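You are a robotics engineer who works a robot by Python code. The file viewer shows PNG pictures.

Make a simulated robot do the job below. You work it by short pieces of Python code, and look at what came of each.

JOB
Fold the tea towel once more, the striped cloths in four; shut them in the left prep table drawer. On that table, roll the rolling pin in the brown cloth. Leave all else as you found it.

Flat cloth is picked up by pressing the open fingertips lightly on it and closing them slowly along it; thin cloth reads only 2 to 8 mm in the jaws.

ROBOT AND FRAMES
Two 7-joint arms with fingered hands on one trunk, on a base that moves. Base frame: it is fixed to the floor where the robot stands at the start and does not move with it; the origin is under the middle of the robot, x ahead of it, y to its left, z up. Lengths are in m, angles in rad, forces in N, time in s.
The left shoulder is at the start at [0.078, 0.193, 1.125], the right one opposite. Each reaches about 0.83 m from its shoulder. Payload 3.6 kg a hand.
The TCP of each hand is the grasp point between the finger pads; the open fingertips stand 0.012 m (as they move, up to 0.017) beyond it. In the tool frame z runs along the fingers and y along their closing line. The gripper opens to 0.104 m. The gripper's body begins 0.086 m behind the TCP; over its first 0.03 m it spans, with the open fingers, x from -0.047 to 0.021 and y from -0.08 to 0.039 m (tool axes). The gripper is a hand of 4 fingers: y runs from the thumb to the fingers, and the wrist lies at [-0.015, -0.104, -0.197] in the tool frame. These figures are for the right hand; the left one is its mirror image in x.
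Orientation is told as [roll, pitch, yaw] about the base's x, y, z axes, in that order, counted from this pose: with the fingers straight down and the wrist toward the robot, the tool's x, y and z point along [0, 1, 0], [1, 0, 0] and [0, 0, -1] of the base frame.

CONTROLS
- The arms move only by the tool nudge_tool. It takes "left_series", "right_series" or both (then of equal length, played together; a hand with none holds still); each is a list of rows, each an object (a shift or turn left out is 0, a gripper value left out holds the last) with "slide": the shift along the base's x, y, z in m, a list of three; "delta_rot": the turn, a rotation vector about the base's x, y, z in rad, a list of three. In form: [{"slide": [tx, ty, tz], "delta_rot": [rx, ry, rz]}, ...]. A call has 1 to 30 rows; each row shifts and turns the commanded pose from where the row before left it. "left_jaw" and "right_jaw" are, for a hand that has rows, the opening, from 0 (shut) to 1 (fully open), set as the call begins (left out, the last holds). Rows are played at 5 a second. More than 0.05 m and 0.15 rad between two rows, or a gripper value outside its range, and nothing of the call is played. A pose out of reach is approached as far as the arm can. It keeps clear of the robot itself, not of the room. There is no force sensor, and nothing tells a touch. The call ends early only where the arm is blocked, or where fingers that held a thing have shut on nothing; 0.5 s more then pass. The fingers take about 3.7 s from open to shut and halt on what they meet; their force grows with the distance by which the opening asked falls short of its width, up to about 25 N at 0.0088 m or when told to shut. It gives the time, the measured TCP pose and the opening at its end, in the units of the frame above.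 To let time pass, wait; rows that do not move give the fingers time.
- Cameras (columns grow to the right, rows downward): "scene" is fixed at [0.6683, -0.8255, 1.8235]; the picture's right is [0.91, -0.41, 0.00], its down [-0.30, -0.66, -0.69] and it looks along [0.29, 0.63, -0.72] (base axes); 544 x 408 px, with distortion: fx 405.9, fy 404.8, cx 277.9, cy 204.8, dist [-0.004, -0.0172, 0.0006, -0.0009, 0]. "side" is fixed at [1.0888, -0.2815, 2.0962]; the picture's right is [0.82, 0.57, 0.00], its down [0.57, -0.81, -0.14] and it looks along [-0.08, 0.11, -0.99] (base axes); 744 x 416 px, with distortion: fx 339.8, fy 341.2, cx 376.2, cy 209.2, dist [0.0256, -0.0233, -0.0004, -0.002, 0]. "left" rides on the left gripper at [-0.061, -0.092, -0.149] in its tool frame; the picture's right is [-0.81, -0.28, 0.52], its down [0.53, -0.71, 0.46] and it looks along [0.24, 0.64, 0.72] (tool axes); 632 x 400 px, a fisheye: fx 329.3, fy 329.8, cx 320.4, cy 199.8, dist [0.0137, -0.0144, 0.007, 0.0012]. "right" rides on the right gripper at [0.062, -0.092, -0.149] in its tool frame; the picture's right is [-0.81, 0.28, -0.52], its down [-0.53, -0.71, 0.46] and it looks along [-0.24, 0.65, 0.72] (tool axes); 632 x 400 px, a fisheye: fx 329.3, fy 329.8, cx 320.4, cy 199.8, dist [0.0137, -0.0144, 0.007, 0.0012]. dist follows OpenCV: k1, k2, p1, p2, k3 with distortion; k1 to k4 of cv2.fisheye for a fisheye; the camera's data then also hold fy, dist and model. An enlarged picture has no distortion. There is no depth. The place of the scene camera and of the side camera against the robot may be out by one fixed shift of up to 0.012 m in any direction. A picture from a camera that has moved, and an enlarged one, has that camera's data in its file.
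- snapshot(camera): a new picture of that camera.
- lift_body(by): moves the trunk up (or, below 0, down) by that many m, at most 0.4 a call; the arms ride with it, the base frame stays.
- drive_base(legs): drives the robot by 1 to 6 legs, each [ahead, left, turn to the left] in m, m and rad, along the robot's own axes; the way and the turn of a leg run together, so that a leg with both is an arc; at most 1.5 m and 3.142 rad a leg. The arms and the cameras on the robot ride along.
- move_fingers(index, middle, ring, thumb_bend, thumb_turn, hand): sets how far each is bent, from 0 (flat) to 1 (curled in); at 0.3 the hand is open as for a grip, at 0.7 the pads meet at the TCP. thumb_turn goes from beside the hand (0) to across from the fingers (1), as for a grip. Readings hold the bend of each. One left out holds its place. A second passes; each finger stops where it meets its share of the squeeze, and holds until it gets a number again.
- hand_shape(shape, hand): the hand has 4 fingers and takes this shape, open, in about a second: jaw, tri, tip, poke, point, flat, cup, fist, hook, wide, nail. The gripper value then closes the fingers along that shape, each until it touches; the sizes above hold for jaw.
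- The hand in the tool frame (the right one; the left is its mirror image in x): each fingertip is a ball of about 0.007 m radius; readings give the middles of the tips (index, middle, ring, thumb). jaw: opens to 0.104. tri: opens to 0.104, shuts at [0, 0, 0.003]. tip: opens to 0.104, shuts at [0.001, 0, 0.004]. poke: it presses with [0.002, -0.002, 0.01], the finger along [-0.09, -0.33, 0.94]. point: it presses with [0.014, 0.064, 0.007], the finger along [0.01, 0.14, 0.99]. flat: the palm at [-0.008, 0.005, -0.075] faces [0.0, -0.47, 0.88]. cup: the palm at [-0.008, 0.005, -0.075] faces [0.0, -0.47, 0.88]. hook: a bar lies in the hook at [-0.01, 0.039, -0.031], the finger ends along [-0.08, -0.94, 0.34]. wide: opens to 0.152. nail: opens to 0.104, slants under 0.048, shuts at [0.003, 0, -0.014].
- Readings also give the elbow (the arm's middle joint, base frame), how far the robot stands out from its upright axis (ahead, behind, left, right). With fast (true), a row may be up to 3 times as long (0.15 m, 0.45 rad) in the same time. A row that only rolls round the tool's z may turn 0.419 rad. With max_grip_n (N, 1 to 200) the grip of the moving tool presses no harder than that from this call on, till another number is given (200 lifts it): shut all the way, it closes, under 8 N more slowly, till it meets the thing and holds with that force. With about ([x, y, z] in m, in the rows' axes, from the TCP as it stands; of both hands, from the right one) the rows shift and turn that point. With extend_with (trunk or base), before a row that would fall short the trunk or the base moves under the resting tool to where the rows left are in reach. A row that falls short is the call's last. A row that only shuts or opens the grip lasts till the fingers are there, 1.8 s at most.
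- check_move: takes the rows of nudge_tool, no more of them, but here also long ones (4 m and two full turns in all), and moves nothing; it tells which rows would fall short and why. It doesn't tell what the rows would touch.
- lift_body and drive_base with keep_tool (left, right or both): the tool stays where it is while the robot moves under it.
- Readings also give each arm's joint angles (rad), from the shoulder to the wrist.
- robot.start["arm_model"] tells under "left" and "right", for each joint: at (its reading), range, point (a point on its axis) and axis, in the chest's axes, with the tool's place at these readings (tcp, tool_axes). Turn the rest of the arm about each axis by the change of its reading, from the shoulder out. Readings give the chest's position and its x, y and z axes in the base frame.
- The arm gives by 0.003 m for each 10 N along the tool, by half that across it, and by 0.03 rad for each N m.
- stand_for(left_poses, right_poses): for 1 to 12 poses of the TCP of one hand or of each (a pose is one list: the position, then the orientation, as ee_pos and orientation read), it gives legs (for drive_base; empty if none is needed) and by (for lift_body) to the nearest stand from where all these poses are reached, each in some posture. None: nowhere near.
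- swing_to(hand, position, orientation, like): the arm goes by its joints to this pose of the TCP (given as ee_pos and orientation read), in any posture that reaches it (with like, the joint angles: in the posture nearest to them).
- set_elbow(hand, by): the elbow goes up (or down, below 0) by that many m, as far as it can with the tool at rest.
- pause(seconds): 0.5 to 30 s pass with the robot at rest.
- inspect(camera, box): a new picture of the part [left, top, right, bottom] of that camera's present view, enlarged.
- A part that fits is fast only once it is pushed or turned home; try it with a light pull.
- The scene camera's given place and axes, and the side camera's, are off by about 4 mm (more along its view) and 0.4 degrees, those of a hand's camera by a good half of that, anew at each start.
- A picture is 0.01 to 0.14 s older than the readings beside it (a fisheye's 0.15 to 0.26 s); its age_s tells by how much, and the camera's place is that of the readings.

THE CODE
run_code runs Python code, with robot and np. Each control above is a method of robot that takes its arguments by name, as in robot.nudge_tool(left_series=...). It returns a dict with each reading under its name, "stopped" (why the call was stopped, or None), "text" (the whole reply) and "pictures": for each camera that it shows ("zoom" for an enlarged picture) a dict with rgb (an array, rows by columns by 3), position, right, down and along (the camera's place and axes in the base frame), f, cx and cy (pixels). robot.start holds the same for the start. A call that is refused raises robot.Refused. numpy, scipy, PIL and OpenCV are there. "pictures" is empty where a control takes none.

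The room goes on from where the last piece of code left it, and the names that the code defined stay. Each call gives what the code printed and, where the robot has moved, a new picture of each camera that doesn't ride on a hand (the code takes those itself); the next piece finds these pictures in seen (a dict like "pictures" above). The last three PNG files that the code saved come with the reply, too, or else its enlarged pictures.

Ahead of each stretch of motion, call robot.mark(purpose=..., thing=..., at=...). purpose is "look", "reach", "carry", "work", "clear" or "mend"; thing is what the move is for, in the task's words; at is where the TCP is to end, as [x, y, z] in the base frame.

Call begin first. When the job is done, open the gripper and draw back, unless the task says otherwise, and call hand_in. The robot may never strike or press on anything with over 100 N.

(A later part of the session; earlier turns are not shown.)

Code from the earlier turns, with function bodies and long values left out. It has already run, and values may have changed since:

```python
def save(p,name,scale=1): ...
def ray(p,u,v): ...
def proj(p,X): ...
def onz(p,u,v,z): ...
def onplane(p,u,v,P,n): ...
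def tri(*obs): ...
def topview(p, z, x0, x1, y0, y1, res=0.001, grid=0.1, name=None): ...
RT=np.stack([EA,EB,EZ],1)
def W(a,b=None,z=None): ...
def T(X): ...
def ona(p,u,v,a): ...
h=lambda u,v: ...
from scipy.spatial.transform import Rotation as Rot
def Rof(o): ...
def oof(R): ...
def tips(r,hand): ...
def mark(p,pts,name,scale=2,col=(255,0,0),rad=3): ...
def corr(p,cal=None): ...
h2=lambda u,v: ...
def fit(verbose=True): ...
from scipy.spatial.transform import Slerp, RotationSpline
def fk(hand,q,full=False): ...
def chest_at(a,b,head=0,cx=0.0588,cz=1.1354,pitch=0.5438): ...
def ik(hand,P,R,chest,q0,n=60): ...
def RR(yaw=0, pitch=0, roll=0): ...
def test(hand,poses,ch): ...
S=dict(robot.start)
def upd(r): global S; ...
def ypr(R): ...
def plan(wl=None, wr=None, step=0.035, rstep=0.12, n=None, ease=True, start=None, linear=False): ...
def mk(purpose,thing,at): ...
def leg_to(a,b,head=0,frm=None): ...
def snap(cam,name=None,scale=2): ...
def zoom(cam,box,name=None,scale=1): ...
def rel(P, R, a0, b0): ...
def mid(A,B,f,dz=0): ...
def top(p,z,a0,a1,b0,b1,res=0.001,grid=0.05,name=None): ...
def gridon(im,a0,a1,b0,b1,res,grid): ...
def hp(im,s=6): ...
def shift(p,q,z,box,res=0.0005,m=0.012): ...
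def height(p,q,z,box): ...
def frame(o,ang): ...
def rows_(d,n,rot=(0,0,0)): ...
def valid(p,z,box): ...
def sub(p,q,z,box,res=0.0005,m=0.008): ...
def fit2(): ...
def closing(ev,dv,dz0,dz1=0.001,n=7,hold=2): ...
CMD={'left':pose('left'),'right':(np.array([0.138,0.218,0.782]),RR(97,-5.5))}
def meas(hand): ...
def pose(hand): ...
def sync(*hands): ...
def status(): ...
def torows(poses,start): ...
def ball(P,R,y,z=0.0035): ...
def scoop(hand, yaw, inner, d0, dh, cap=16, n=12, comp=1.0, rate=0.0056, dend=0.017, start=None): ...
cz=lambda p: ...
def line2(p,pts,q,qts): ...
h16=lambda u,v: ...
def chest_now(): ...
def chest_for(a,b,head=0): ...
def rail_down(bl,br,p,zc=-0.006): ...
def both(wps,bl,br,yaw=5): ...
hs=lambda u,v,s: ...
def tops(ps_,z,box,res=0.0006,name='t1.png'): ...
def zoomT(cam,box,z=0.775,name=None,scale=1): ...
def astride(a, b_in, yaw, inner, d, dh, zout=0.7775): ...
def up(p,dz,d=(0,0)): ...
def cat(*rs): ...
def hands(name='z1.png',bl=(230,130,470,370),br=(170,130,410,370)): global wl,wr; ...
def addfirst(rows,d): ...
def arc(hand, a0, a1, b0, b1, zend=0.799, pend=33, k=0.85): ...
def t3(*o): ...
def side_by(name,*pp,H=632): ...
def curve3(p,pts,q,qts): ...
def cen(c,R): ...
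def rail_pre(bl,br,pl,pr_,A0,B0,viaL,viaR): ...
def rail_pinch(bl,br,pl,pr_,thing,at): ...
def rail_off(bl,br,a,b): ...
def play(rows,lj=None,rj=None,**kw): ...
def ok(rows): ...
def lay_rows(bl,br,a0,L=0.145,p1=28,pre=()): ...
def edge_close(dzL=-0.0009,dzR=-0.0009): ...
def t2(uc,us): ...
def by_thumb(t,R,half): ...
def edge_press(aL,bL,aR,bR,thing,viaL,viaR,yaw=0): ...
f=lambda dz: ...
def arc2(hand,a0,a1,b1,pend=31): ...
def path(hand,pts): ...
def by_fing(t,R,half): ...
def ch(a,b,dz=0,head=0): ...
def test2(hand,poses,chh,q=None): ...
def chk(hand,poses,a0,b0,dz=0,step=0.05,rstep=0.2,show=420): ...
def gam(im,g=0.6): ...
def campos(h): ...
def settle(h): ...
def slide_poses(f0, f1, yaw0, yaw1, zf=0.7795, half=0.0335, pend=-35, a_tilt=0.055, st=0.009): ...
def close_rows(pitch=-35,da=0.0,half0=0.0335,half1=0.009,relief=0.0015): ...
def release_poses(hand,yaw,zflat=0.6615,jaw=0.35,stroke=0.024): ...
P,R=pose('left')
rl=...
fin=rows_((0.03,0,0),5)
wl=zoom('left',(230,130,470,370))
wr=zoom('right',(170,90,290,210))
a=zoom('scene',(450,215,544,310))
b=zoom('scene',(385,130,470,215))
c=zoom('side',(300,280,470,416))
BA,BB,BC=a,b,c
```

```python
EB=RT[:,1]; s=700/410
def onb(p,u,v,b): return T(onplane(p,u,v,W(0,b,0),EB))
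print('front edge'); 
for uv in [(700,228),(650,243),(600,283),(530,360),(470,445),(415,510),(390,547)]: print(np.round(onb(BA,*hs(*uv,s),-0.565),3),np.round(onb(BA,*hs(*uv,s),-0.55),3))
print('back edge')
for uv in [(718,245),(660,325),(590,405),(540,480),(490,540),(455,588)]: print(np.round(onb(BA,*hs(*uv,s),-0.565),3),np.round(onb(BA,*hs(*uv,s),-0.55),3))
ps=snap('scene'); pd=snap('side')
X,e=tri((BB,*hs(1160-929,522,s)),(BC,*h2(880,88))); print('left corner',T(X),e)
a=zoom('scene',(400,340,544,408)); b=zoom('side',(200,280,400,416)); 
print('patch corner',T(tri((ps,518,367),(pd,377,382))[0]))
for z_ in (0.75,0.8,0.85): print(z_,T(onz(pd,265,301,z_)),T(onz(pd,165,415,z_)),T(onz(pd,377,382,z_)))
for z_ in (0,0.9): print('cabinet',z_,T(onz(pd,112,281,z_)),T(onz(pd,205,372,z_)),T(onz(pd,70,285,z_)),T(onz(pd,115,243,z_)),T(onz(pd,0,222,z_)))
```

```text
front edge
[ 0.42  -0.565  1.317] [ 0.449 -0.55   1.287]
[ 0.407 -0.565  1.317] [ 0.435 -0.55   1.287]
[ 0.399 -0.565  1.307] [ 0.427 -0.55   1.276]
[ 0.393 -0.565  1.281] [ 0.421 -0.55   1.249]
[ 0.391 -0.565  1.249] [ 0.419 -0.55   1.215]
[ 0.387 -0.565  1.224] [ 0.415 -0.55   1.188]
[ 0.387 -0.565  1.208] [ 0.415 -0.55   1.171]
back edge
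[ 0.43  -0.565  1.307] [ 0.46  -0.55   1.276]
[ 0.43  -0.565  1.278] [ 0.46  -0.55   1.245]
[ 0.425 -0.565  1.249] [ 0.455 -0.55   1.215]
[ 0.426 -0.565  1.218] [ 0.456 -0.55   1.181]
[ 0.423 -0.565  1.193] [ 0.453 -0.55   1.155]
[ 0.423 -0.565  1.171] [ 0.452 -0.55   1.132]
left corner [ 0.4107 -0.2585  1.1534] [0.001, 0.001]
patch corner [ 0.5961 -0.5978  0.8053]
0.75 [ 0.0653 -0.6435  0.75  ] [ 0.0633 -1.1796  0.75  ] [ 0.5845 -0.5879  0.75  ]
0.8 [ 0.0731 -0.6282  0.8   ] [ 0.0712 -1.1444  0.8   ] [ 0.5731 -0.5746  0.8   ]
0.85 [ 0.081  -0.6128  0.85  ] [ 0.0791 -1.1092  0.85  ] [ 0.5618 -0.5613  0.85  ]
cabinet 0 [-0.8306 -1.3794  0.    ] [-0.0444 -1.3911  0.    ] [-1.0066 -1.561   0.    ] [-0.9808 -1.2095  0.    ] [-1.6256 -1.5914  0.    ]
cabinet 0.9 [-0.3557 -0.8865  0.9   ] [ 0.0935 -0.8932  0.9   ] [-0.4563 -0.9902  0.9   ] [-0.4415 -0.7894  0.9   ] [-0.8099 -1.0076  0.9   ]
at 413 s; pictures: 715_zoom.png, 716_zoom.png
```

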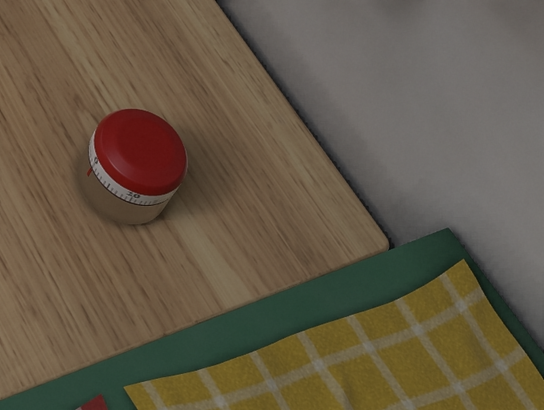

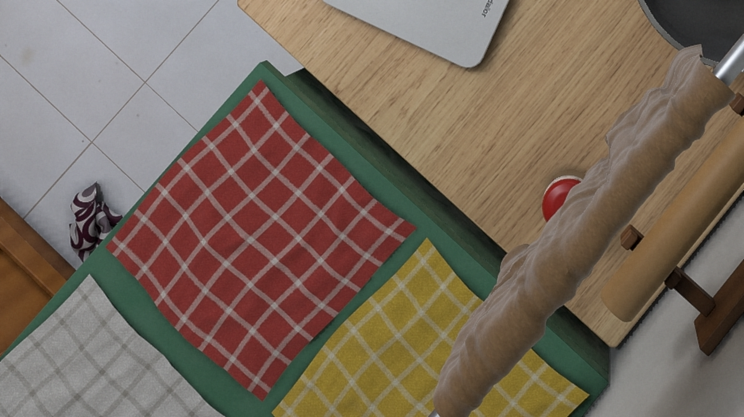

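```python
BL,BR=-0.295,-0.525
for a0,b0 in [(-0.25,-0.39),(-0.3,-0.39)]:
    for h_,b_,y_ in (('left',BL,-8),('right',BR,8)):
        q0=np.array([0.5,0.5,-0.3,1.6,0.3,0.8,0.0])
        test2(h_,[((a_,b_,z_),RR(y_,p)) for a_,z_,p in [(0.33,1.125,-112),(0.41,1.2,-112),(0.33,1.33,-100),(0.3,1.5,-85),(0.25,1.3,-60),(0.3,1.1,-30),(0.0,0.8,-30)]],ch(a0,b0),q0)
def chk2(seq,a0,b0,show=500):
    rows={}
    ns=None
    st={h_:pose(h_) for h_ in seq}; out={h_:[] for h_ in seq}
    for i in range(len(next(iter(seq.values())))):
        tg={h_:rel(np.array(seq[h_][i][0],float),seq[h_][i][1],a0,b0) for h_ in seq}
        n=max(1,int(np.ceil(max(max(np.linalg.norm(tg[h_][0]-st[h_][0])/0.2,Rot.from_matrix(tg[h_][1]@st[h_][1].T).magnitude()/0.6) for h_ in seq))))
        for h_ in seq:
            sl=Slerp([0,1],Rot.from_matrix([st[h_][1],tg[h_][1]]))
            out[h_]+=[(st[h_][0]+(tg[h_][0]-st[h_][0])*k/n,sl(k/n).as_matrix()) for k in range(1,n+1)]
        st=tg; print(len(out[h_]),end=' ')
    t=robot.check_move(**{h_+'_series':torows(out[h_],pose(h_)) for h_ in seq})['text']; print(t[:show].replace('\n',' '))
pts=[(0.2,0.95,-70),(0.33,1.125,-112),(0.41,1.2,-112),(0.33,1.33,-100),(0.3,1.5,-85),(0.25,1.3,-60),(0.3,1.1,-30),(0.05,0.8,-30)]
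L_,R_=both(pts,BL,BR,8)
chk2({'left':L_,'right':R_},-0.27,-0.39,900)
```

```text
left [ 0.33 -0.3   1.12] [172. -68. 180.] err 0.000 marg 0.56 [ 0.78  0.16 -0.36  1.77  0.49  0.66 -0.42] [-0.07 -0.16  0.87] wrist [ 0.19 -0.28  0.95]
   left [ 0.41 -0.3   1.2 ] [172. -68. 180.] err 0.000 marg 0.56 [ 1.12  0.16 -0.41  1.55  0.68  0.59 -0.5 ] [ 0.02 -0.16  0.92] wrist [ 0.27 -0.28  1.03]
   left [ 0.33 -0.3   1.33] [172. -80. 180.] err 0.000 marg 0.31 [ 1.16 -0.1  -0.15  2.13 -0.1  -0.41  0.08] [ 0.04 -0.23  0.93] wrist [ 0.16 -0.27  1.19]
   left [ 0.3 -0.3  1.5] [ -8. -85.   0.] err 0.000 marg 0.54 [ 1.95  0.2  -0.35  1.98  0.04 -1.22  0.46] [ 0.13 -0.14  1.15] wrist [ 0.1  -0.27  1.41]
   left [ 0.25 -0.3   1.3 ] [ -8. -60.   0.] err 0.000 marg 0.07 [ 1.82  0.56 -0.6   2.44  0.31 -1.69  0.85] [ 0.09 -0.04  1.11] wrist [ 0.03 -0.26  1.31]
   left [ 0.3 -0.3  1.1] [ -8. -30.   0.] err 0.000 marg 0.23 [ 1.76  0.76 -0.99  2.28  0.53 -1.52  1.09] [0.06 0.   1.1 ] wrist [ 0.11 -0.27  1.22]
   left [ 0.  -0.3  0.8] [ -8. -30.   0.] err 0.000 marg 0.02 [ 0.23  0.9  -1.31  2.49 -1.22 -1.29  1.45] [-0.23  0.03  0.95] wrist [-0.19 -0.27  0.92]
   right [ 0.33 -0.52  1.12] [-172.  -68. -180.] err 0.000 marg 0.63 [ 0.75  0.23 -0.27  1.8   0.47  0.65 -0.31] [-0.07 -0.64  0.87] wrist [ 0.19 -0.54  0.95]
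   right [ 0.41 -0.52  1.2 ] [-172.  -68. -180.] err 0.000 marg 0.63 [ 1.08  0.23 -0.31  1.58  0.61  0.56 -0.36] [ 0.02 -0.64  0.92] wrist [ 0.27 -0.54  1.03]
   right [ 0.33 -0.52  1.33] [-172.  -80.  180.] err 0.000 marg 0.36 [ 1.16 -0.01 -0.05  2.16  0.12 -0.42 -0.02] [ 0.04 -0.58  0.93] wrist [ 0.16 -0.55  1.19]
   right [ 0.3  -0.52  1.5 ] [  8. -85.  -0.] err 0.000 marg 0.51 [ 1.91  0.25 -0.23  2.    0.15 -1.2   0.36] [ 0.13 -0.65  1.14] wrist [ 0.1  -0.55  1.41]
   right [ 0.25 -0.52  1.3 ] [  8. -60.  -0.] err 0.000 marg 0.05 [ 1.75  0.72 -0.47  2.47  0.44 -1.59  0.84] [ 0.06 -0.78  1.11] wrist [ 0.03 -0.56  1.31]
   right [ 0.3  -0.52  1.1 ] [  8. -30.   0.] err 0.000 marg 0.20 [ 1.66  0.9  -0.86  2.31  0.59 -1.44  1.01] [ 0.03 -0.81  1.09] wrist [ 0.11 -0.55  1.22]
   right [ 0.   -0.52  0.8 ] [  8. -30.   0.] err 0.001 marg 0.00 [ 0.16  1.08 -1.24  2.51 -1.25 -1.25  1.62] [-0.22 -0.84  0.99] wrist [-0.19 -0.55  0.92]
   left [ 0.33 -0.3   1.12] [172. -68. 180.] err 0.000 marg 0.55 [ 0.93  0.15 -0.38  1.55  0.49  0.73 -0.37] [-0.07 -0.16  0.89] wrist [ 0.19 -0.28  0.95]
   left [ 0.41 -0.3   1.2 ] [172. -68. 180.] err 0.000 marg 0.55 [ 1.28  0.15 -0.47  1.27  0.67  0.71 -0.4 ] [ 0.01 -0.16  0.96] wrist [ 0.27 -0.28  1.03]
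   left [ 0.33 -0.3   1.33] [172. -80. 180.] err 0.000 marg 0.25 [ 1.24 -0.16 -0.08  1.92  0.11 -0.28 -0.16] [ 0.   -0.25  0.95] wrist [ 0.16 -0.27  1.19]
   left [ 0.3 -0.3  1.5] [ -8. -85.   0.] err 0.000 marg 0.57 [ 1.93  0.17 -0.34  1.81  0.02 -1.05  0.43] [ 0.08 -0.15  1.14] wrist [ 0.1  -0.27  1.41]
   left [ 0.25 -0.3   1.3 ] [ -8. -60.   0.] err 0.000 marg 0.23 [ 1.7   0.43 -0.5   2.28  0.21 -1.55  0.67] [ 0.05 -0.08  1.08] wrist [ 0.03 -0.26  1.31]
   left [ 0.3 -0.3  1.1] [ -8. -30.   0.] err 0.000 marg 0.42 [ 1.62  0.62 -0.81  2.09  0.45 -1.48  0.86] [ 0.02 -0.03  1.06] wrist [ 0.11 -0.27  1.22]
   left [ 0.  -0.3  0.8] [ -8. -30.   0.] err 0.000 marg 0.03 [ 0.29  0.86 -1.15  2.48 -1.02 -1.21  1.37] [-0.27  0.02  0.94] wrist [-0.19 -0.27  0.92]
   right [ 0.33 -0.52  1.12] [-172.  -68. -180.] err 0.000 marg 0.62 [ 0.9   0.22 -0.3   1.58  0.47  0.71 -0.26] [-0.08 -0.64  0.89] wrist [ 0.19 -0.54  0.95]
   right [ 0.41 -0.52  1.2 ] [-172.  -68. -180.] err 0.000 marg 0.62 [ 1.24  0.22 -0.38  1.3   0.59  0.68 -0.27] [ 0.   -0.64  0.95] wrist [ 0.27 -0.54  1.03]
   right [ 0.33 -0.52  1.33] [-172.  -80.  180.] err 0.000 marg 0.36 [ 1.24 -0.04 -0.02  1.95  0.26 -0.3  -0.19] [ 0.   -0.57  0.95] wrist [ 0.16 -0.55  1.19]
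   right [ 0.3  -0.52  1.5 ] [  8. -85.  -0.] err 0.000 marg 0.61 [ 1.89  0.21 -0.21  1.83  0.13 -1.04  0.3 ] [ 0.08 -0.64  1.13] wrist [ 0.1  -0.55  1.41]
   right [ 0.25 -0.52  1.3 ] [  8. -60.  -0.] err 0.000 marg 0.21 [ 1.63  0.54 -0.37  2.31  0.32 -1.5   0.62] [ 0.03 -0.73  1.07] wrist [ 0.03 -0.56  1.31]
   right [ 0.3  -0.52  1.1 ] [  8. -30.   0.] err 0.000 marg 0.40 [ 1.54  0.73 -0.69  2.12  0.53 -1.42  0.79] [-0.   -0.77  1.05] wrist [ 0.11 -0.55  1.22]
   right [ 0.   -0.52  0.8 ] [  8. -30.   0.] err 0.000 marg 0.01 [ 0.13  1.02 -0.98  2.5  -1.04 -1.11  1.5 ] [-0.28 -0.83  0.98] wrist [-0.19 -0.55  0.92]
3 5 6 7 8 10 12 14 left hand would fall short: row 13, 14 (row 13: joint 4 at its end (1 is at the shoulder); short by 0.066 m and 0.0 rad; another posture of the arm reaches the last pose; with extend_with the robot looks for a place from which the rows are in reach) right hand would fall short: row 13, 14 (row 13: joint 4 at its end (1 is at the shoulder); short by 0.086 m and 0.0 rad; another posture of the arm reaches the last pose; with extend_with the robot looks for a place from which the rows are in reach) left fingertips at the last pose, as now bent (base frame): [[0.643, 0.198, 0.814], [0.648, 0.214, 0.814], [0.651, 0.23, 0.818], [0.584, 0.219, 0.778]] right fingertips at the last pose, as now bent (base frame): [[0.61, -0.009, 0.808], [0.611, -0.026, 0.808], [0.61, -0.042, 0.812], [0.565, -0.016, 0.783]]
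at 413 s; pictures: scene, side
```

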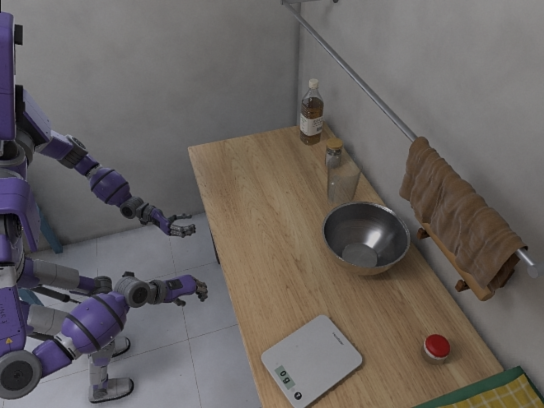

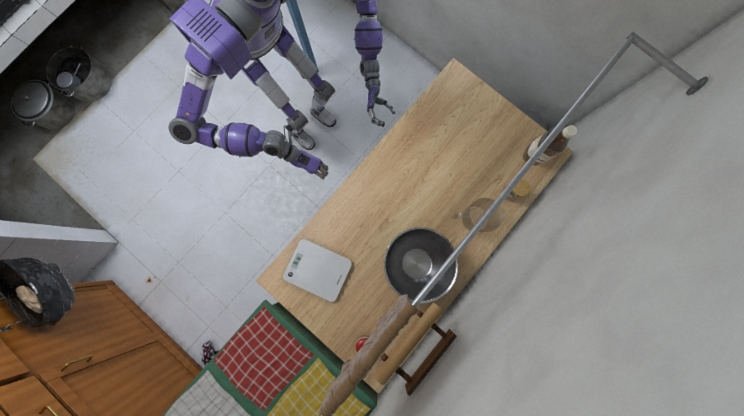

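```python
A0,B0=-0.27,-0.39
L_,R_=both([(0.19,0.9,-62),(0.31,1.11,-110)],BL,BR,8)
wL=[((-0.09,0.245,0.77),RR(-60,-28,62))]+[rel(np.array(P),R,A0,B0) for P,R in L_]
wR=[((-0.115,-0.08,0.81),RR(12,-32))]+[rel(np.array(P),R,A0,B0) for P,R in R_]
# let the left hand turn by the shortest way
sl=Slerp([0,1],Rot.from_matrix([pose('left')[1],wL[1][1]])); wL[0]=(wL[0][0],sl(0.45).as_matrix())
rows=plan(wL,wR,step=0.04,rstep=0.13); print(len(rows['left']),[np.round(w[0],3) for w in wL+wR])
if ok(rows):
    mk('reach','brown cloth',(0.41,BL,1.19))
    r=play(rows,lj=0.6,rj=0.6); status()
    if not r['stopped']:
        r=upd(robot.drive_base(legs=[leg_to(A0,B0)])); sync(); status()
    wl=snap('left'); wr=snap('right'); side_by('z1.png',gam(wl['rgb'],0.8),gam(wr['rgb'],0.8),H=600)
```

```text
22 [array([-0.09 ,  0.245,  0.77 ]), array([-0.094,  0.208,  0.9  ]), array([0.026, 0.207, 1.11 ]), array([-0.115, -0.08 ,  0.81 ]), array([-0.097, -0.022,  0.9  ]), array([ 0.023, -0.023,  1.11 ])]
left [0.0273 0.206  1.1103] [ 171.6  -69.8 -180. ] dev mm [ 1.5 -1.   0.3] w 0.062 q [ 1.01  0.5  -0.83  1.76 -2.01 -0.99  2.29] tips y [39, 39, 37, -39]
right [ 0.023  -0.0227  1.1096] [-172.5  -69.5 -179.9] dev mm [-0.1  0.2 -0.4] w 0.0601 q [ 0.68 -0.02 -0.04  1.79 -0.12  0.61  0.17] tips y [38, 38, 40, -38]
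base [-0.5553  0.119 ] -0.012 chest z 1.1683 t 418.1
left [ 0.3126 -0.2872  1.1099] [ 171.9  -69.9 -179.7] dev mm [0. 0. 0.] w 0.062 q [ 1.01  0.5  -0.83  1.77 -2.   -0.99  2.29] tips y [39, 39, 37, -39]
right [ 0.3108 -0.5161  1.1095] [-172.1  -69.6 -179.8] dev mm [0. 0. 0.] w 0.0601 q [ 0.68 -0.02 -0.04  1.79 -0.12  0.61  0.17] tips y [38, 38, 40, -38]
base [-0.2609 -0.3772] -0.003 chest z 1.1684 t 423.1
at 423 s; pictures: scene, side, z1.png
```

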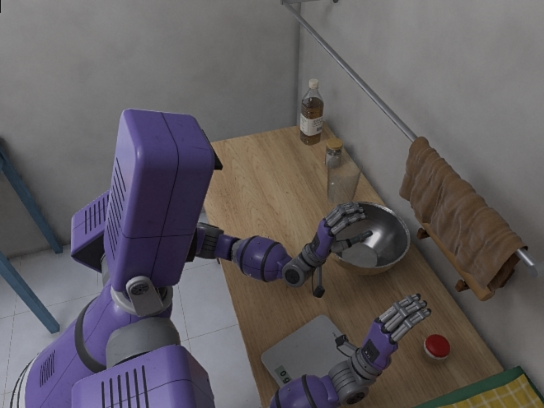

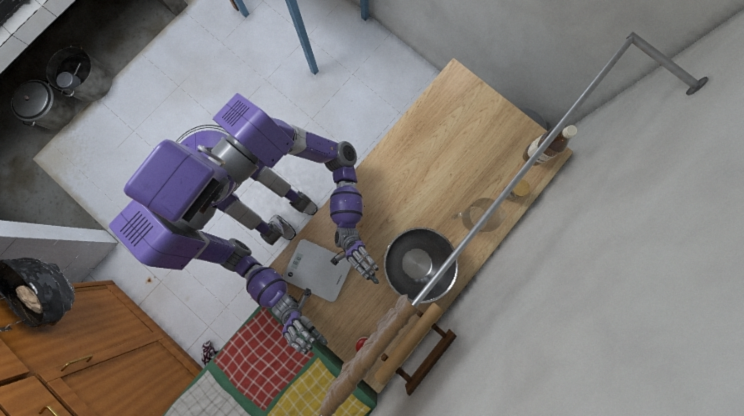

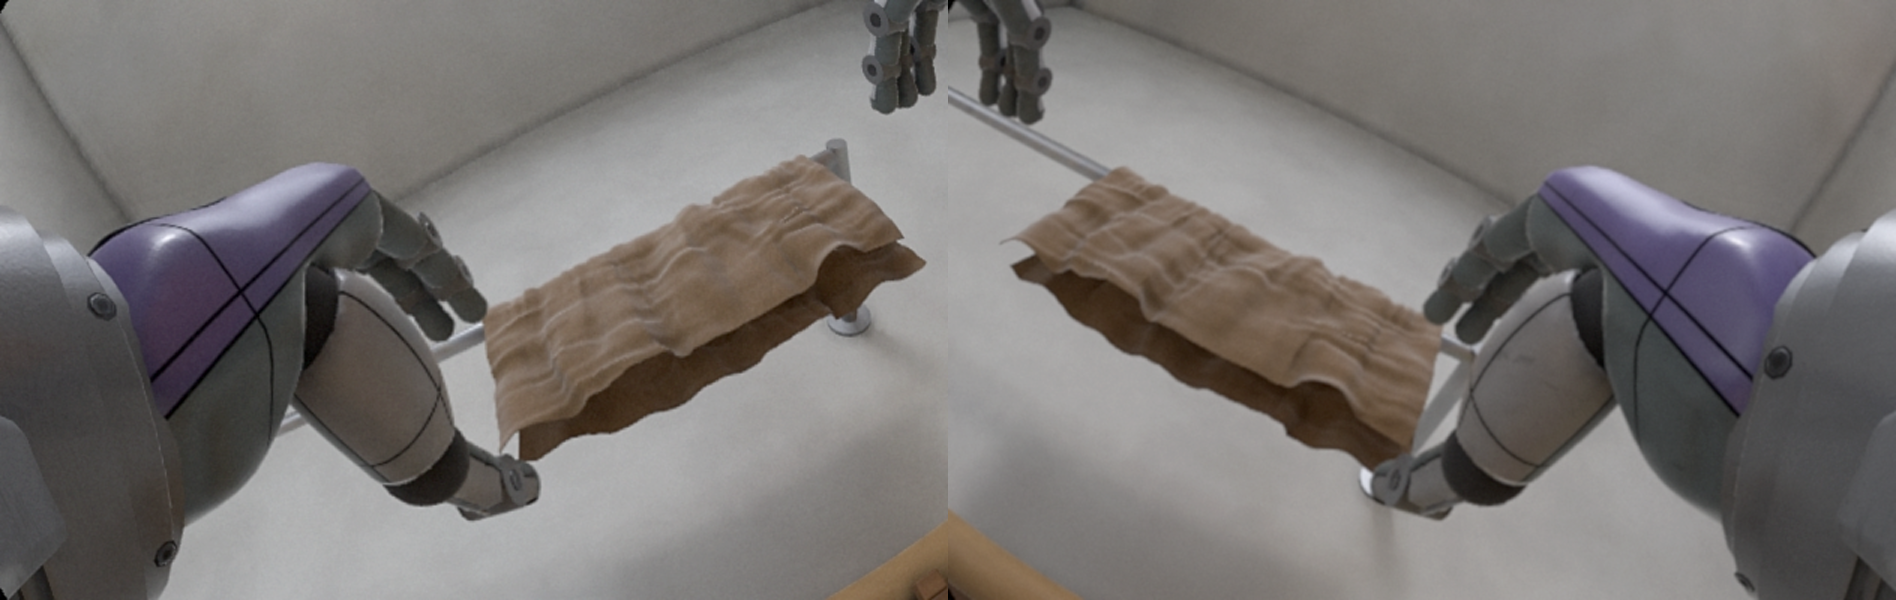

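```python
L1=zoom('left',(320,200,460,340)); R1=zoom('right',(25,110,165,250)); L2=zoom('left',(490,110,630,250)); R2=zoom('right',(190,200,330,340))
side_by('z1.png',gam(L1['rgb'],0.75),gam(R1['rgb'],0.75),H=900); side_by('z2.png',gam(L2['rgb'],0.75),gam(R2['rgb'],0.75),H=900)
SC=zoom('scene',(390,150,530,300)); save(SC,'z3.png',3); print(SC['rgb'].shape)
```

```text
(410, 544, 3)
at 423 s; pictures: z1.png, z2.png, z3.png
```

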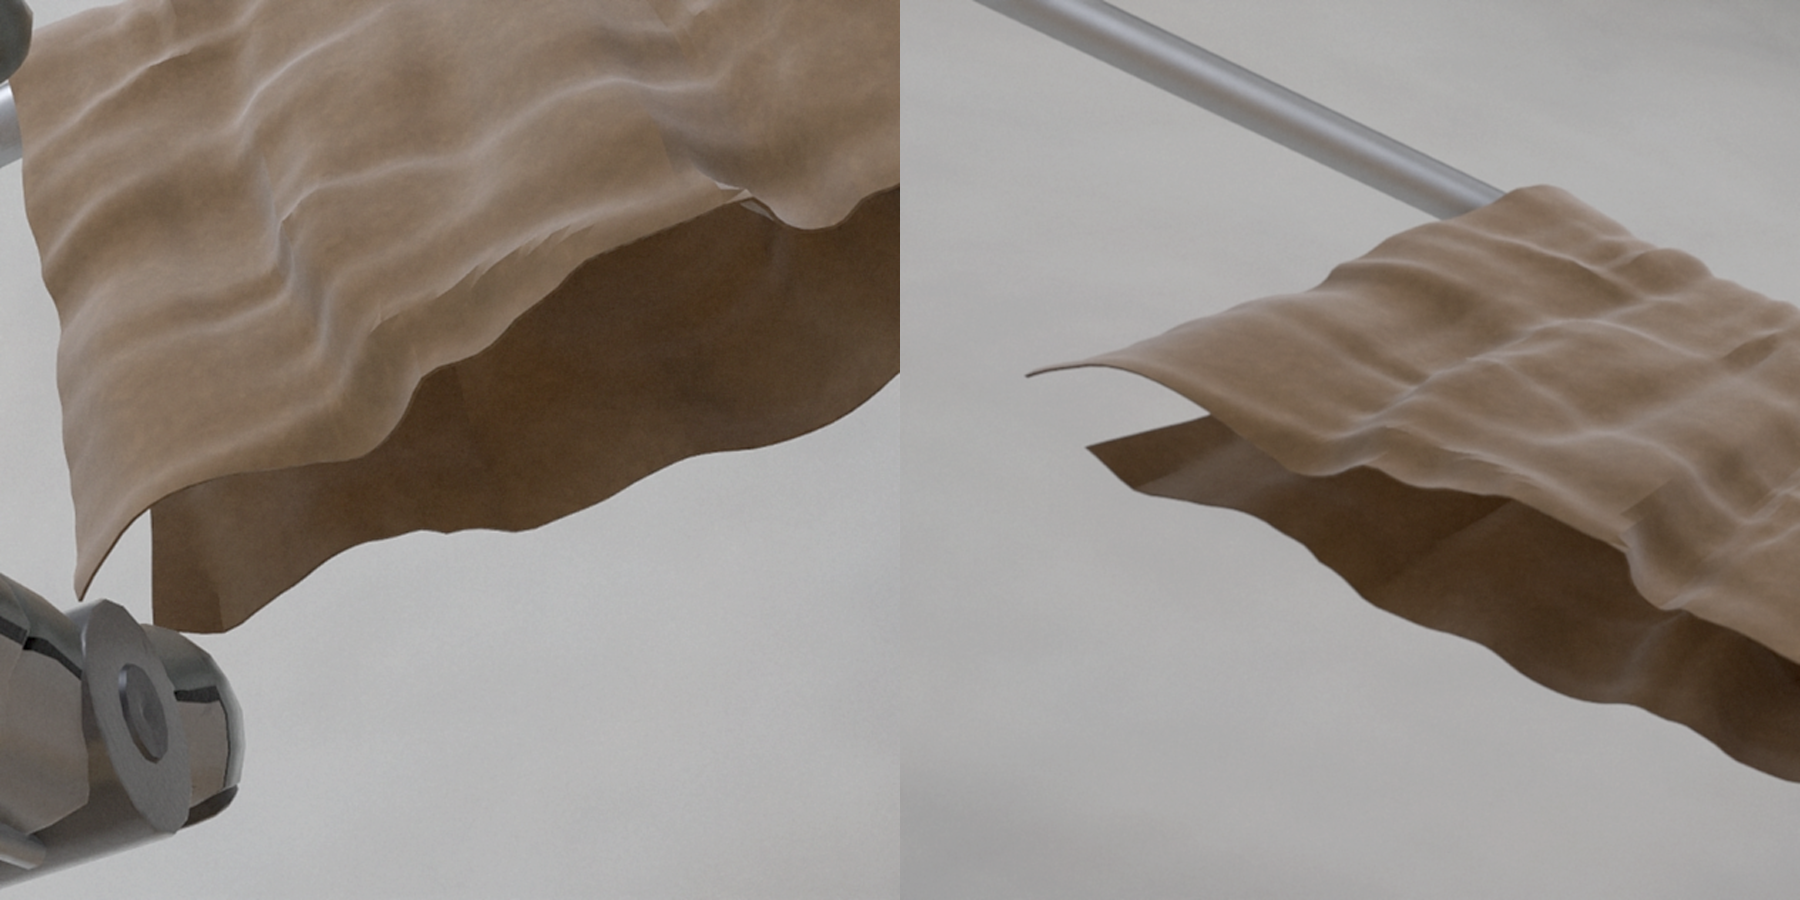

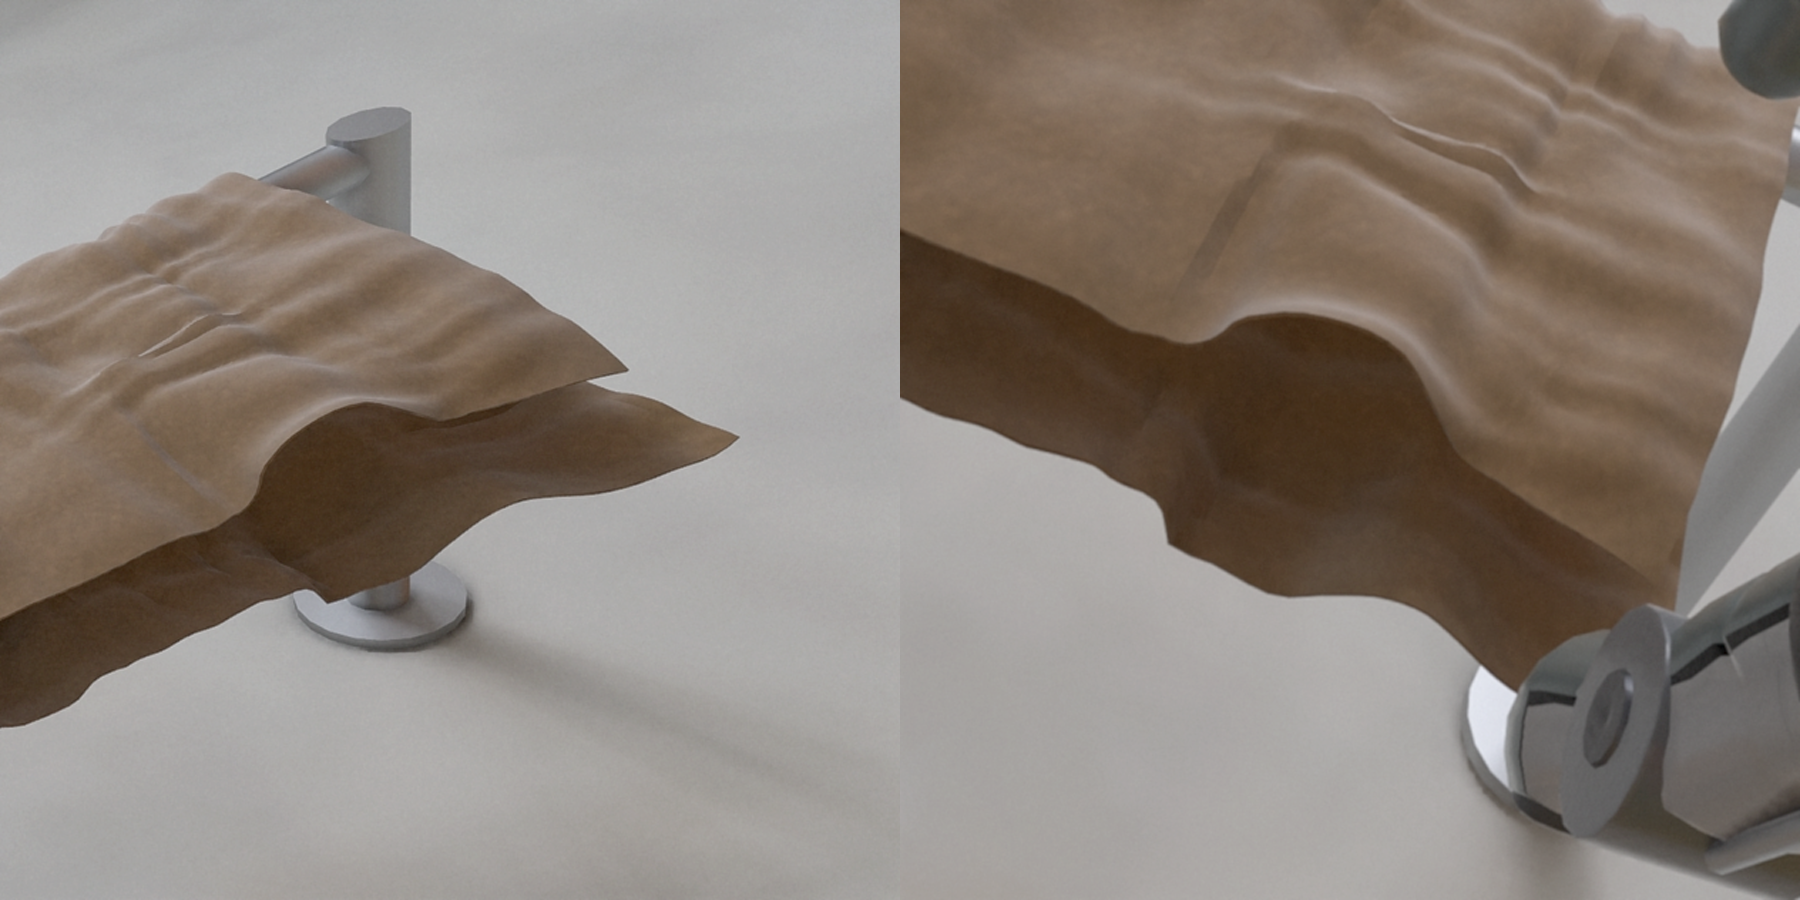

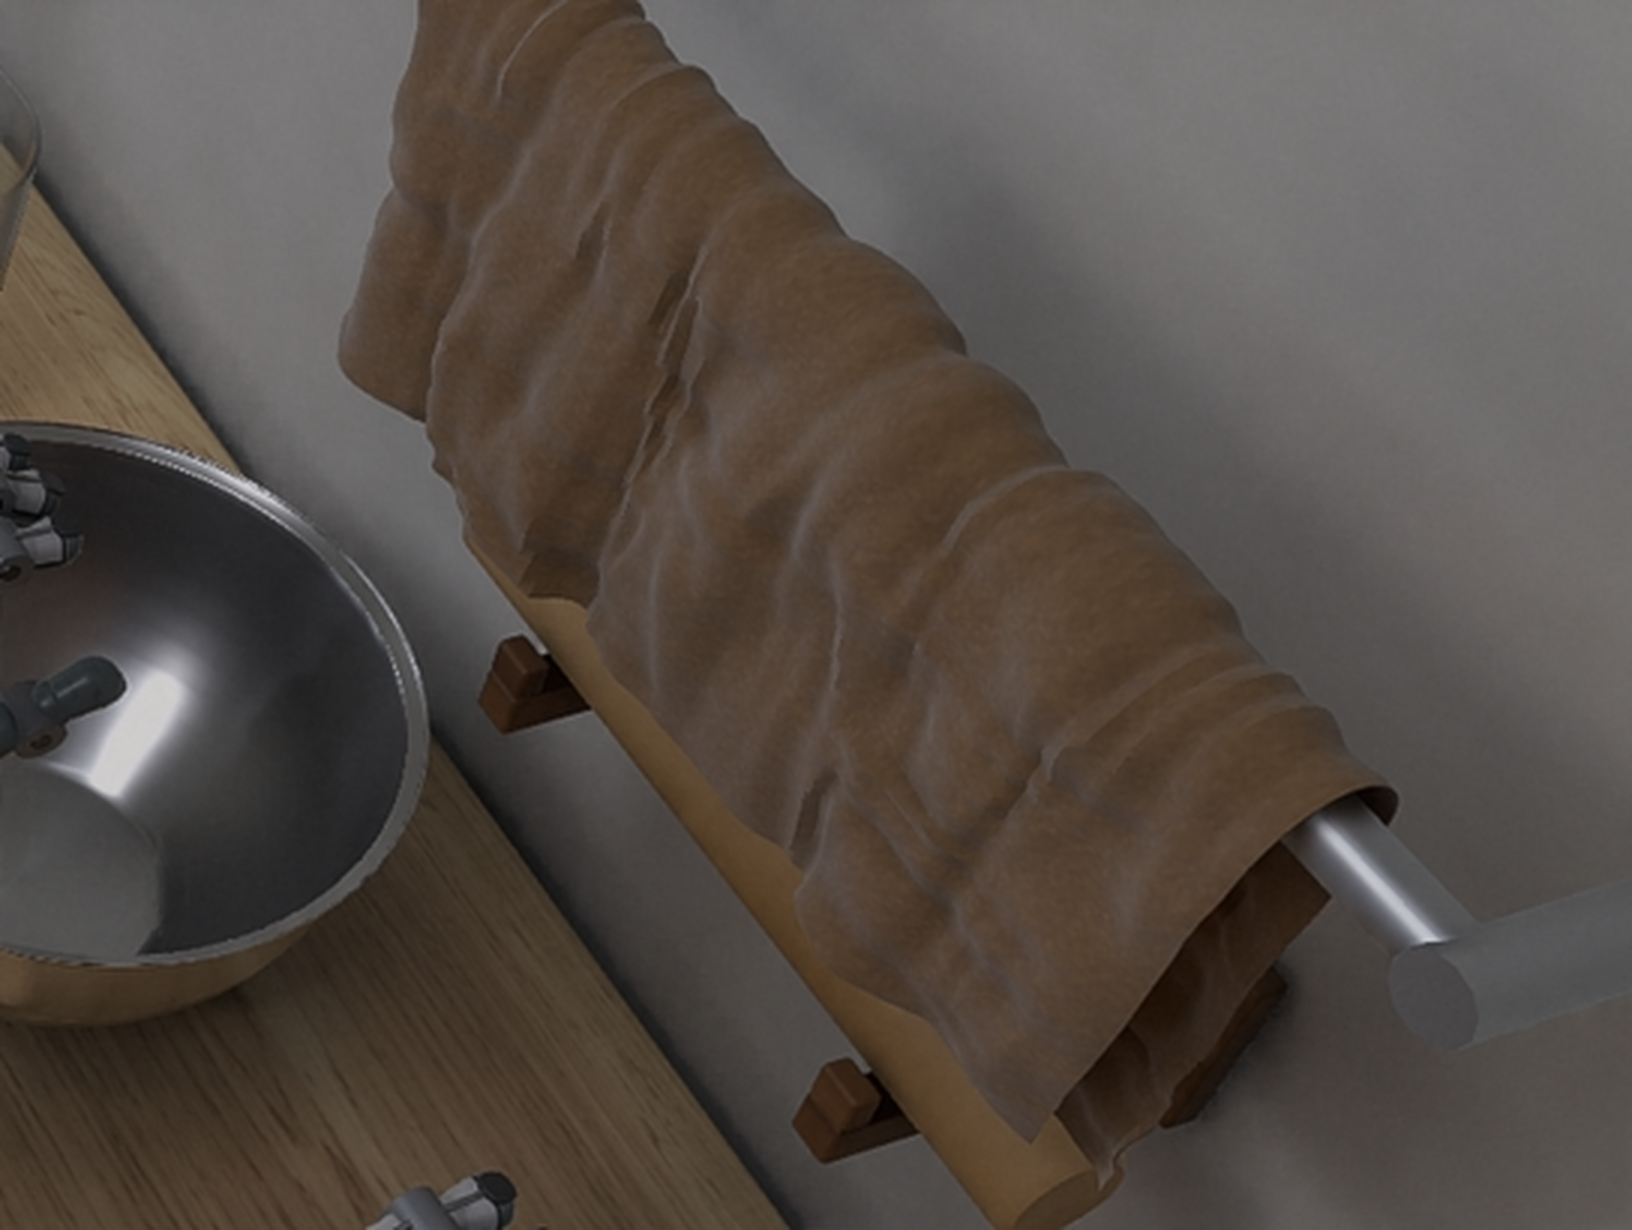

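```python
s=900/632
def t2(p,uv,q,uv2,nm):
    X,e=tri((p,*hs(*uv,s)),(q,*hs(uv2[0]-900,uv2[1],s))); print(nm,np.round(T(X),4),e)
t2(L1,(80,600),R1,(1026,376),'front L corner'); t2(L1,(228,631),R1,(1135,490),'back L kink'); t2(L1,(368,453),R1,(1335,475),'front dip1'); t2(L1,(815,229),R1,(1668,610),'front dip2'); t2(L1,(585,260),R1,(1510,498),'front top')
t2(L1,(520,531),R1,(1380,607),'back dip')
t2(L2,(328,602),R2,(1168,544),'back R kink'); t2(L2,(235,514),R2,(1188,344),'front dip3'); t2(L2,(447,420),R2,(1462,457),'front dip4')
X,e=tri((L2,*hs(628,371,s)),(SC,*hs(1032,1142,3))); print('front R corner',T(X),e)
X,e=tri((L2,*hs(739,437,s)),(SC,*hs(1107,1190,3))); print('back R corner',T(X),e)
hemS=[hs(u,v,3) for u,v in [(340,350),(350,378),(385,402),(425,420),(432,462),(455,490),(470,545),(530,595),(580,603),(600,650),(650,712),(700,770),(740,825),(790,848),(800,880),(800,925),(830,972),(880,998),(925,1020),(965,1085),(1032,1142)]]
for X in curve3(L1,[hs(u,v,s) for u,v in [(130,525),(185,487),(280,468),(368,453),(420,378),(500,335),(585,260),(680,222)]],SC,hemS): print(np.round(X[0],3),X[1])
print()
for X in curve3(R2,[hs(u-900,v,s) for u,v in [(1000,262),(1188,344),(1290,312),(1400,350),(1462,457),(1560,520),(1660,585)]],SC,hemS): print(np.round(X[0],3),X[1])
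for nm,p,pts in (('backL',L1,[(228,631),(350,545),(450,533),(520,531),(620,495),(700,455)]),('backR',R2,[(100,438),(268,544),(380,596),(480,598),(550,630),(620,690)])):
    print(nm,[np.round(T(onz(p,*hs(u,v,s),1.152)),3).tolist()[:2] for u,v in pts])
```

```text
front L corner [ 0.416  -0.25    1.1694] [0.0001, 0.0001]
back L kink [ 0.4399 -0.2657  1.1732] [0.0002, 0.0002]
front dip1 [ 0.4225 -0.2994  1.182 ] [0.0014, 0.0014]
front dip2 [ 0.4174 -0.375   1.1813] [0.0001, 0.0001]
front top [ 0.3976 -0.3422  1.1742] [0.0003, 0.0003]
back dip [ 0.4494 -0.3148  1.1772] [0.0001, 0.0001]
back R kink [ 0.4395 -0.48    1.1664] [0.0001, 0.0001]
front dip3 [ 0.4132 -0.4694  1.1796] [0.0002, 0.0002]
front dip4 [ 0.4069 -0.5132  1.1744] [0.0002, 0.0002]
front R corner [ 0.4138 -0.5505  1.1729] [0.0001, 0.0001]
back R corner [ 0.4316 -0.5613  1.1595] [0.0001, 0.0001]
[ 0.403 -0.266  1.167] 0.0013
[ 0.401 -0.275  1.168] 0.0001
[ 0.404 -0.289  1.167] 0.0001
[ 0.41  -0.301  1.169] 0.0
[ 0.403 -0.313  1.172] 0.0
[ 0.401 -0.326  1.171] 0.0002
[ 0.396 -0.342  1.173] 0.0002
[ 0.396 -0.356  1.172] 0.0001

[ 0.406 -0.441  1.173] 0.0
[ 0.408 -0.469  1.175] 0.0001
[ 0.399 -0.481  1.18 ] 0.0
[ 0.395 -0.497  1.178] 0.0002
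[ 0.408 -0.513  1.175] 0.0002
[ 0.409 -0.531  1.173] 0.0003
[ 0.414 -0.551  1.173] 0.0001
backL [[0.414, -0.273], [0.408, -0.295], [0.413, -0.308], [0.418, -0.317], [0.419, -0.332], [0.418, -0.344]]
backR [[0.415, -0.452], [0.422, -0.479], [0.423, -0.497], [0.415, -0.509], [0.416, -0.52], [0.422, -0.534]]
at 423 s; pictures: none, as the robot has not moved
```

```python
BL,BR=-0.288,-0.514
def th(a_,z_,p=-112,half=0.039): return by_thumb((a_,BL,z_),RR(-6,p),half),by_thumb((a_,BR,z_),RR(6,p),half)
ws=[th(0.39,1.115),th(0.418,1.143),th(0.422,1.165),th(0.423,1.184)]
rows=plan([w[0] for w in ws],[w[1] for w in ws],step=0.016)
if ok(rows):
    mk('reach','brown cloth',ws[-1][0][0])
    r=play(rows); status()
    hands('z1.png'); SC=zoom('scene',(390,150,530,300)); save(SC,'z3.png',2)
```

```text
left [ 0.4058 -0.2874  1.2194] [ 173.5  -68.1 -179.6] dev mm [ 0.1 -1.2  0.4] w 0.062 q [ 1.34  0.37 -0.76  1.51 -1.91 -0.82  2.32] tips y [39, 39, 39, -39]
right [ 0.4057 -0.5166  1.2194] [-174.2  -68.1 -179.5] dev mm [ 0.  -0.8  0.4] w 0.0605 q [ 1.1  -0.02 -0.05  1.54 -0.04  0.46  0.09] tips y [38, 38, 40, -38]
base [-0.2608 -0.3774] -0.003 chest z 1.1687 t 426.1
at 427 s; pictures: scene, side, z1.png, z3.png
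```

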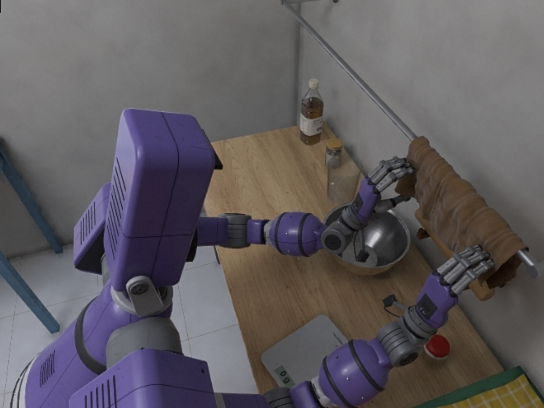

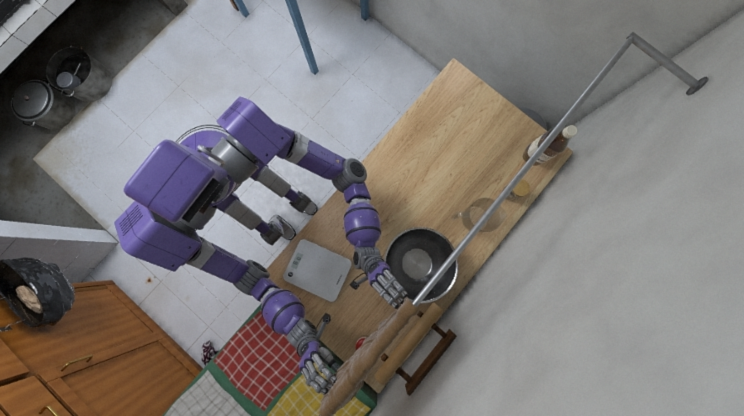

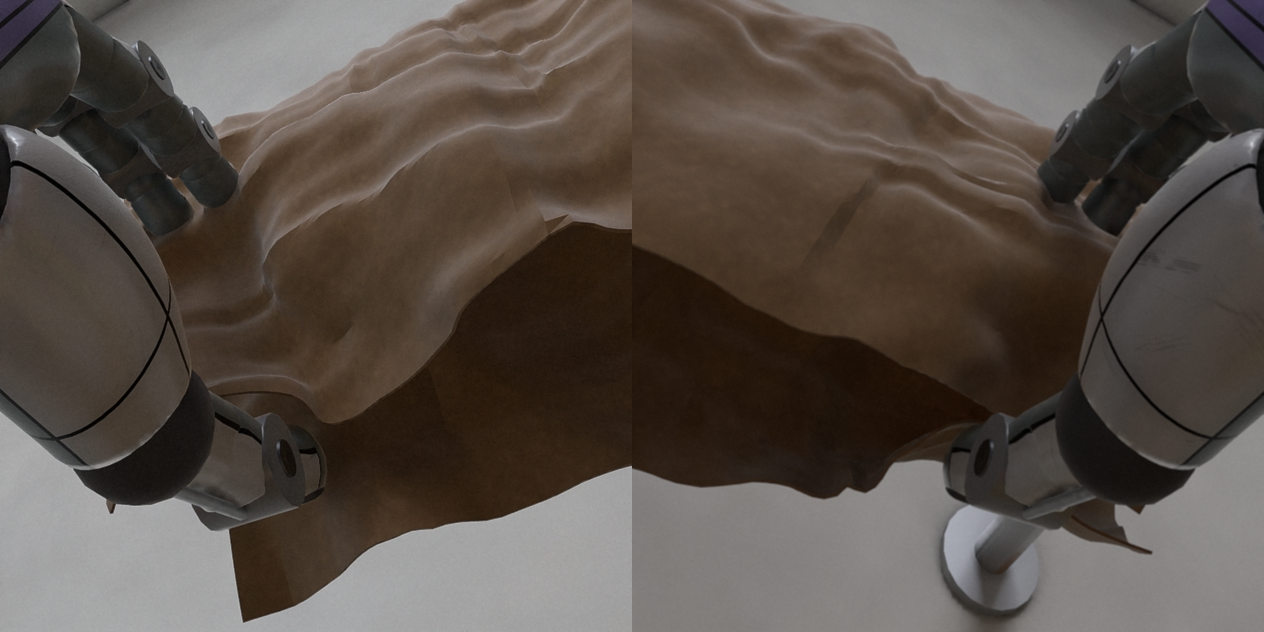

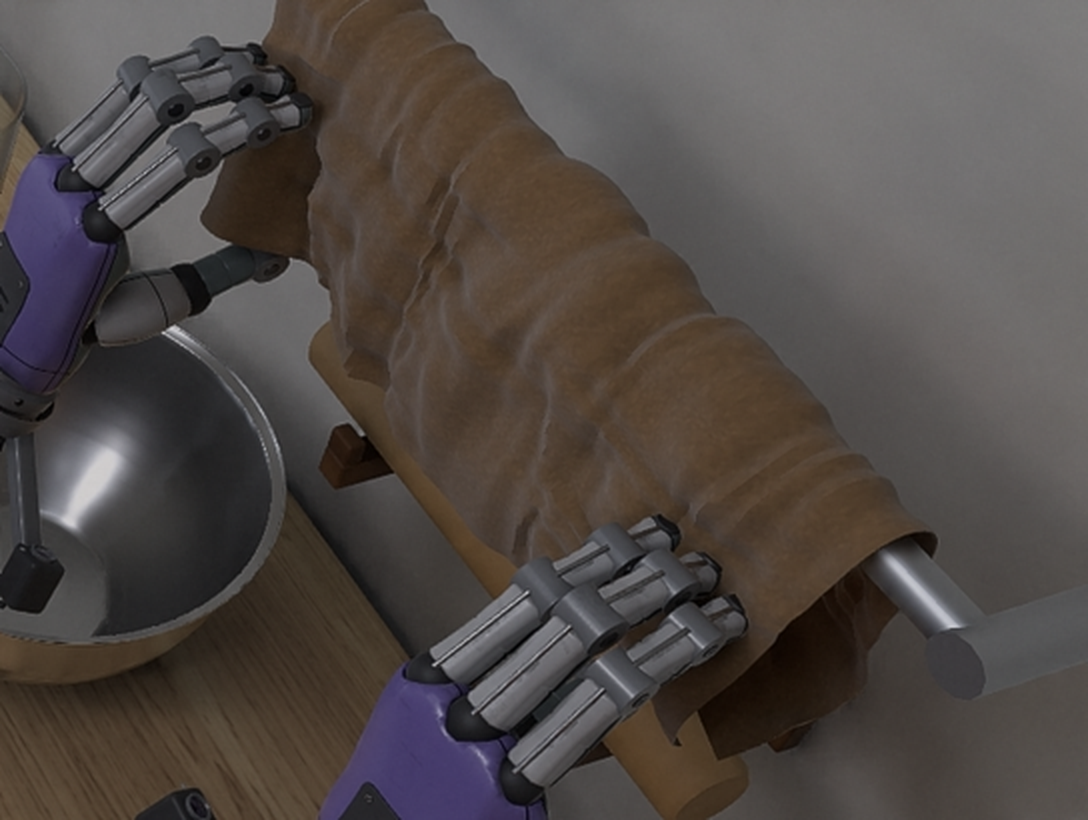

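```python
wl=snap('left'); wr=snap('right')
tl,tr=tips(S,'left'),tips(S,'right'); print(np.round(T(tl),3),np.round(T(tr),3))
u,v=proj(wl,tr[3])[0]; print(u,v)
side_by('z1.png',gam(wl['rgb'],0.7),gam(wr['rgb'],0.7),H=600)
a=zoom('right',(240,240,380,380)); b=zoom('left',(min(u-50,531),max(v-60,0),min(u+50,631),max(v+40,100)))
side_by('z2.png',gam(a['rgb'],0.55),gam(b['rgb'],0.55),H=900)
```

```text
[[ 0.395 -0.292  1.257]
 [ 0.396 -0.275  1.257]
 [ 0.394 -0.259  1.255]
 [ 0.423 -0.29   1.184]] [[ 0.395 -0.512  1.256]
 [ 0.397 -0.528  1.256]
 [ 0.393 -0.545  1.256]
 [ 0.422 -0.515  1.185]]
671.7172326664477 131.9604561756891
at 427 s; pictures: z1.png, z2.png
```

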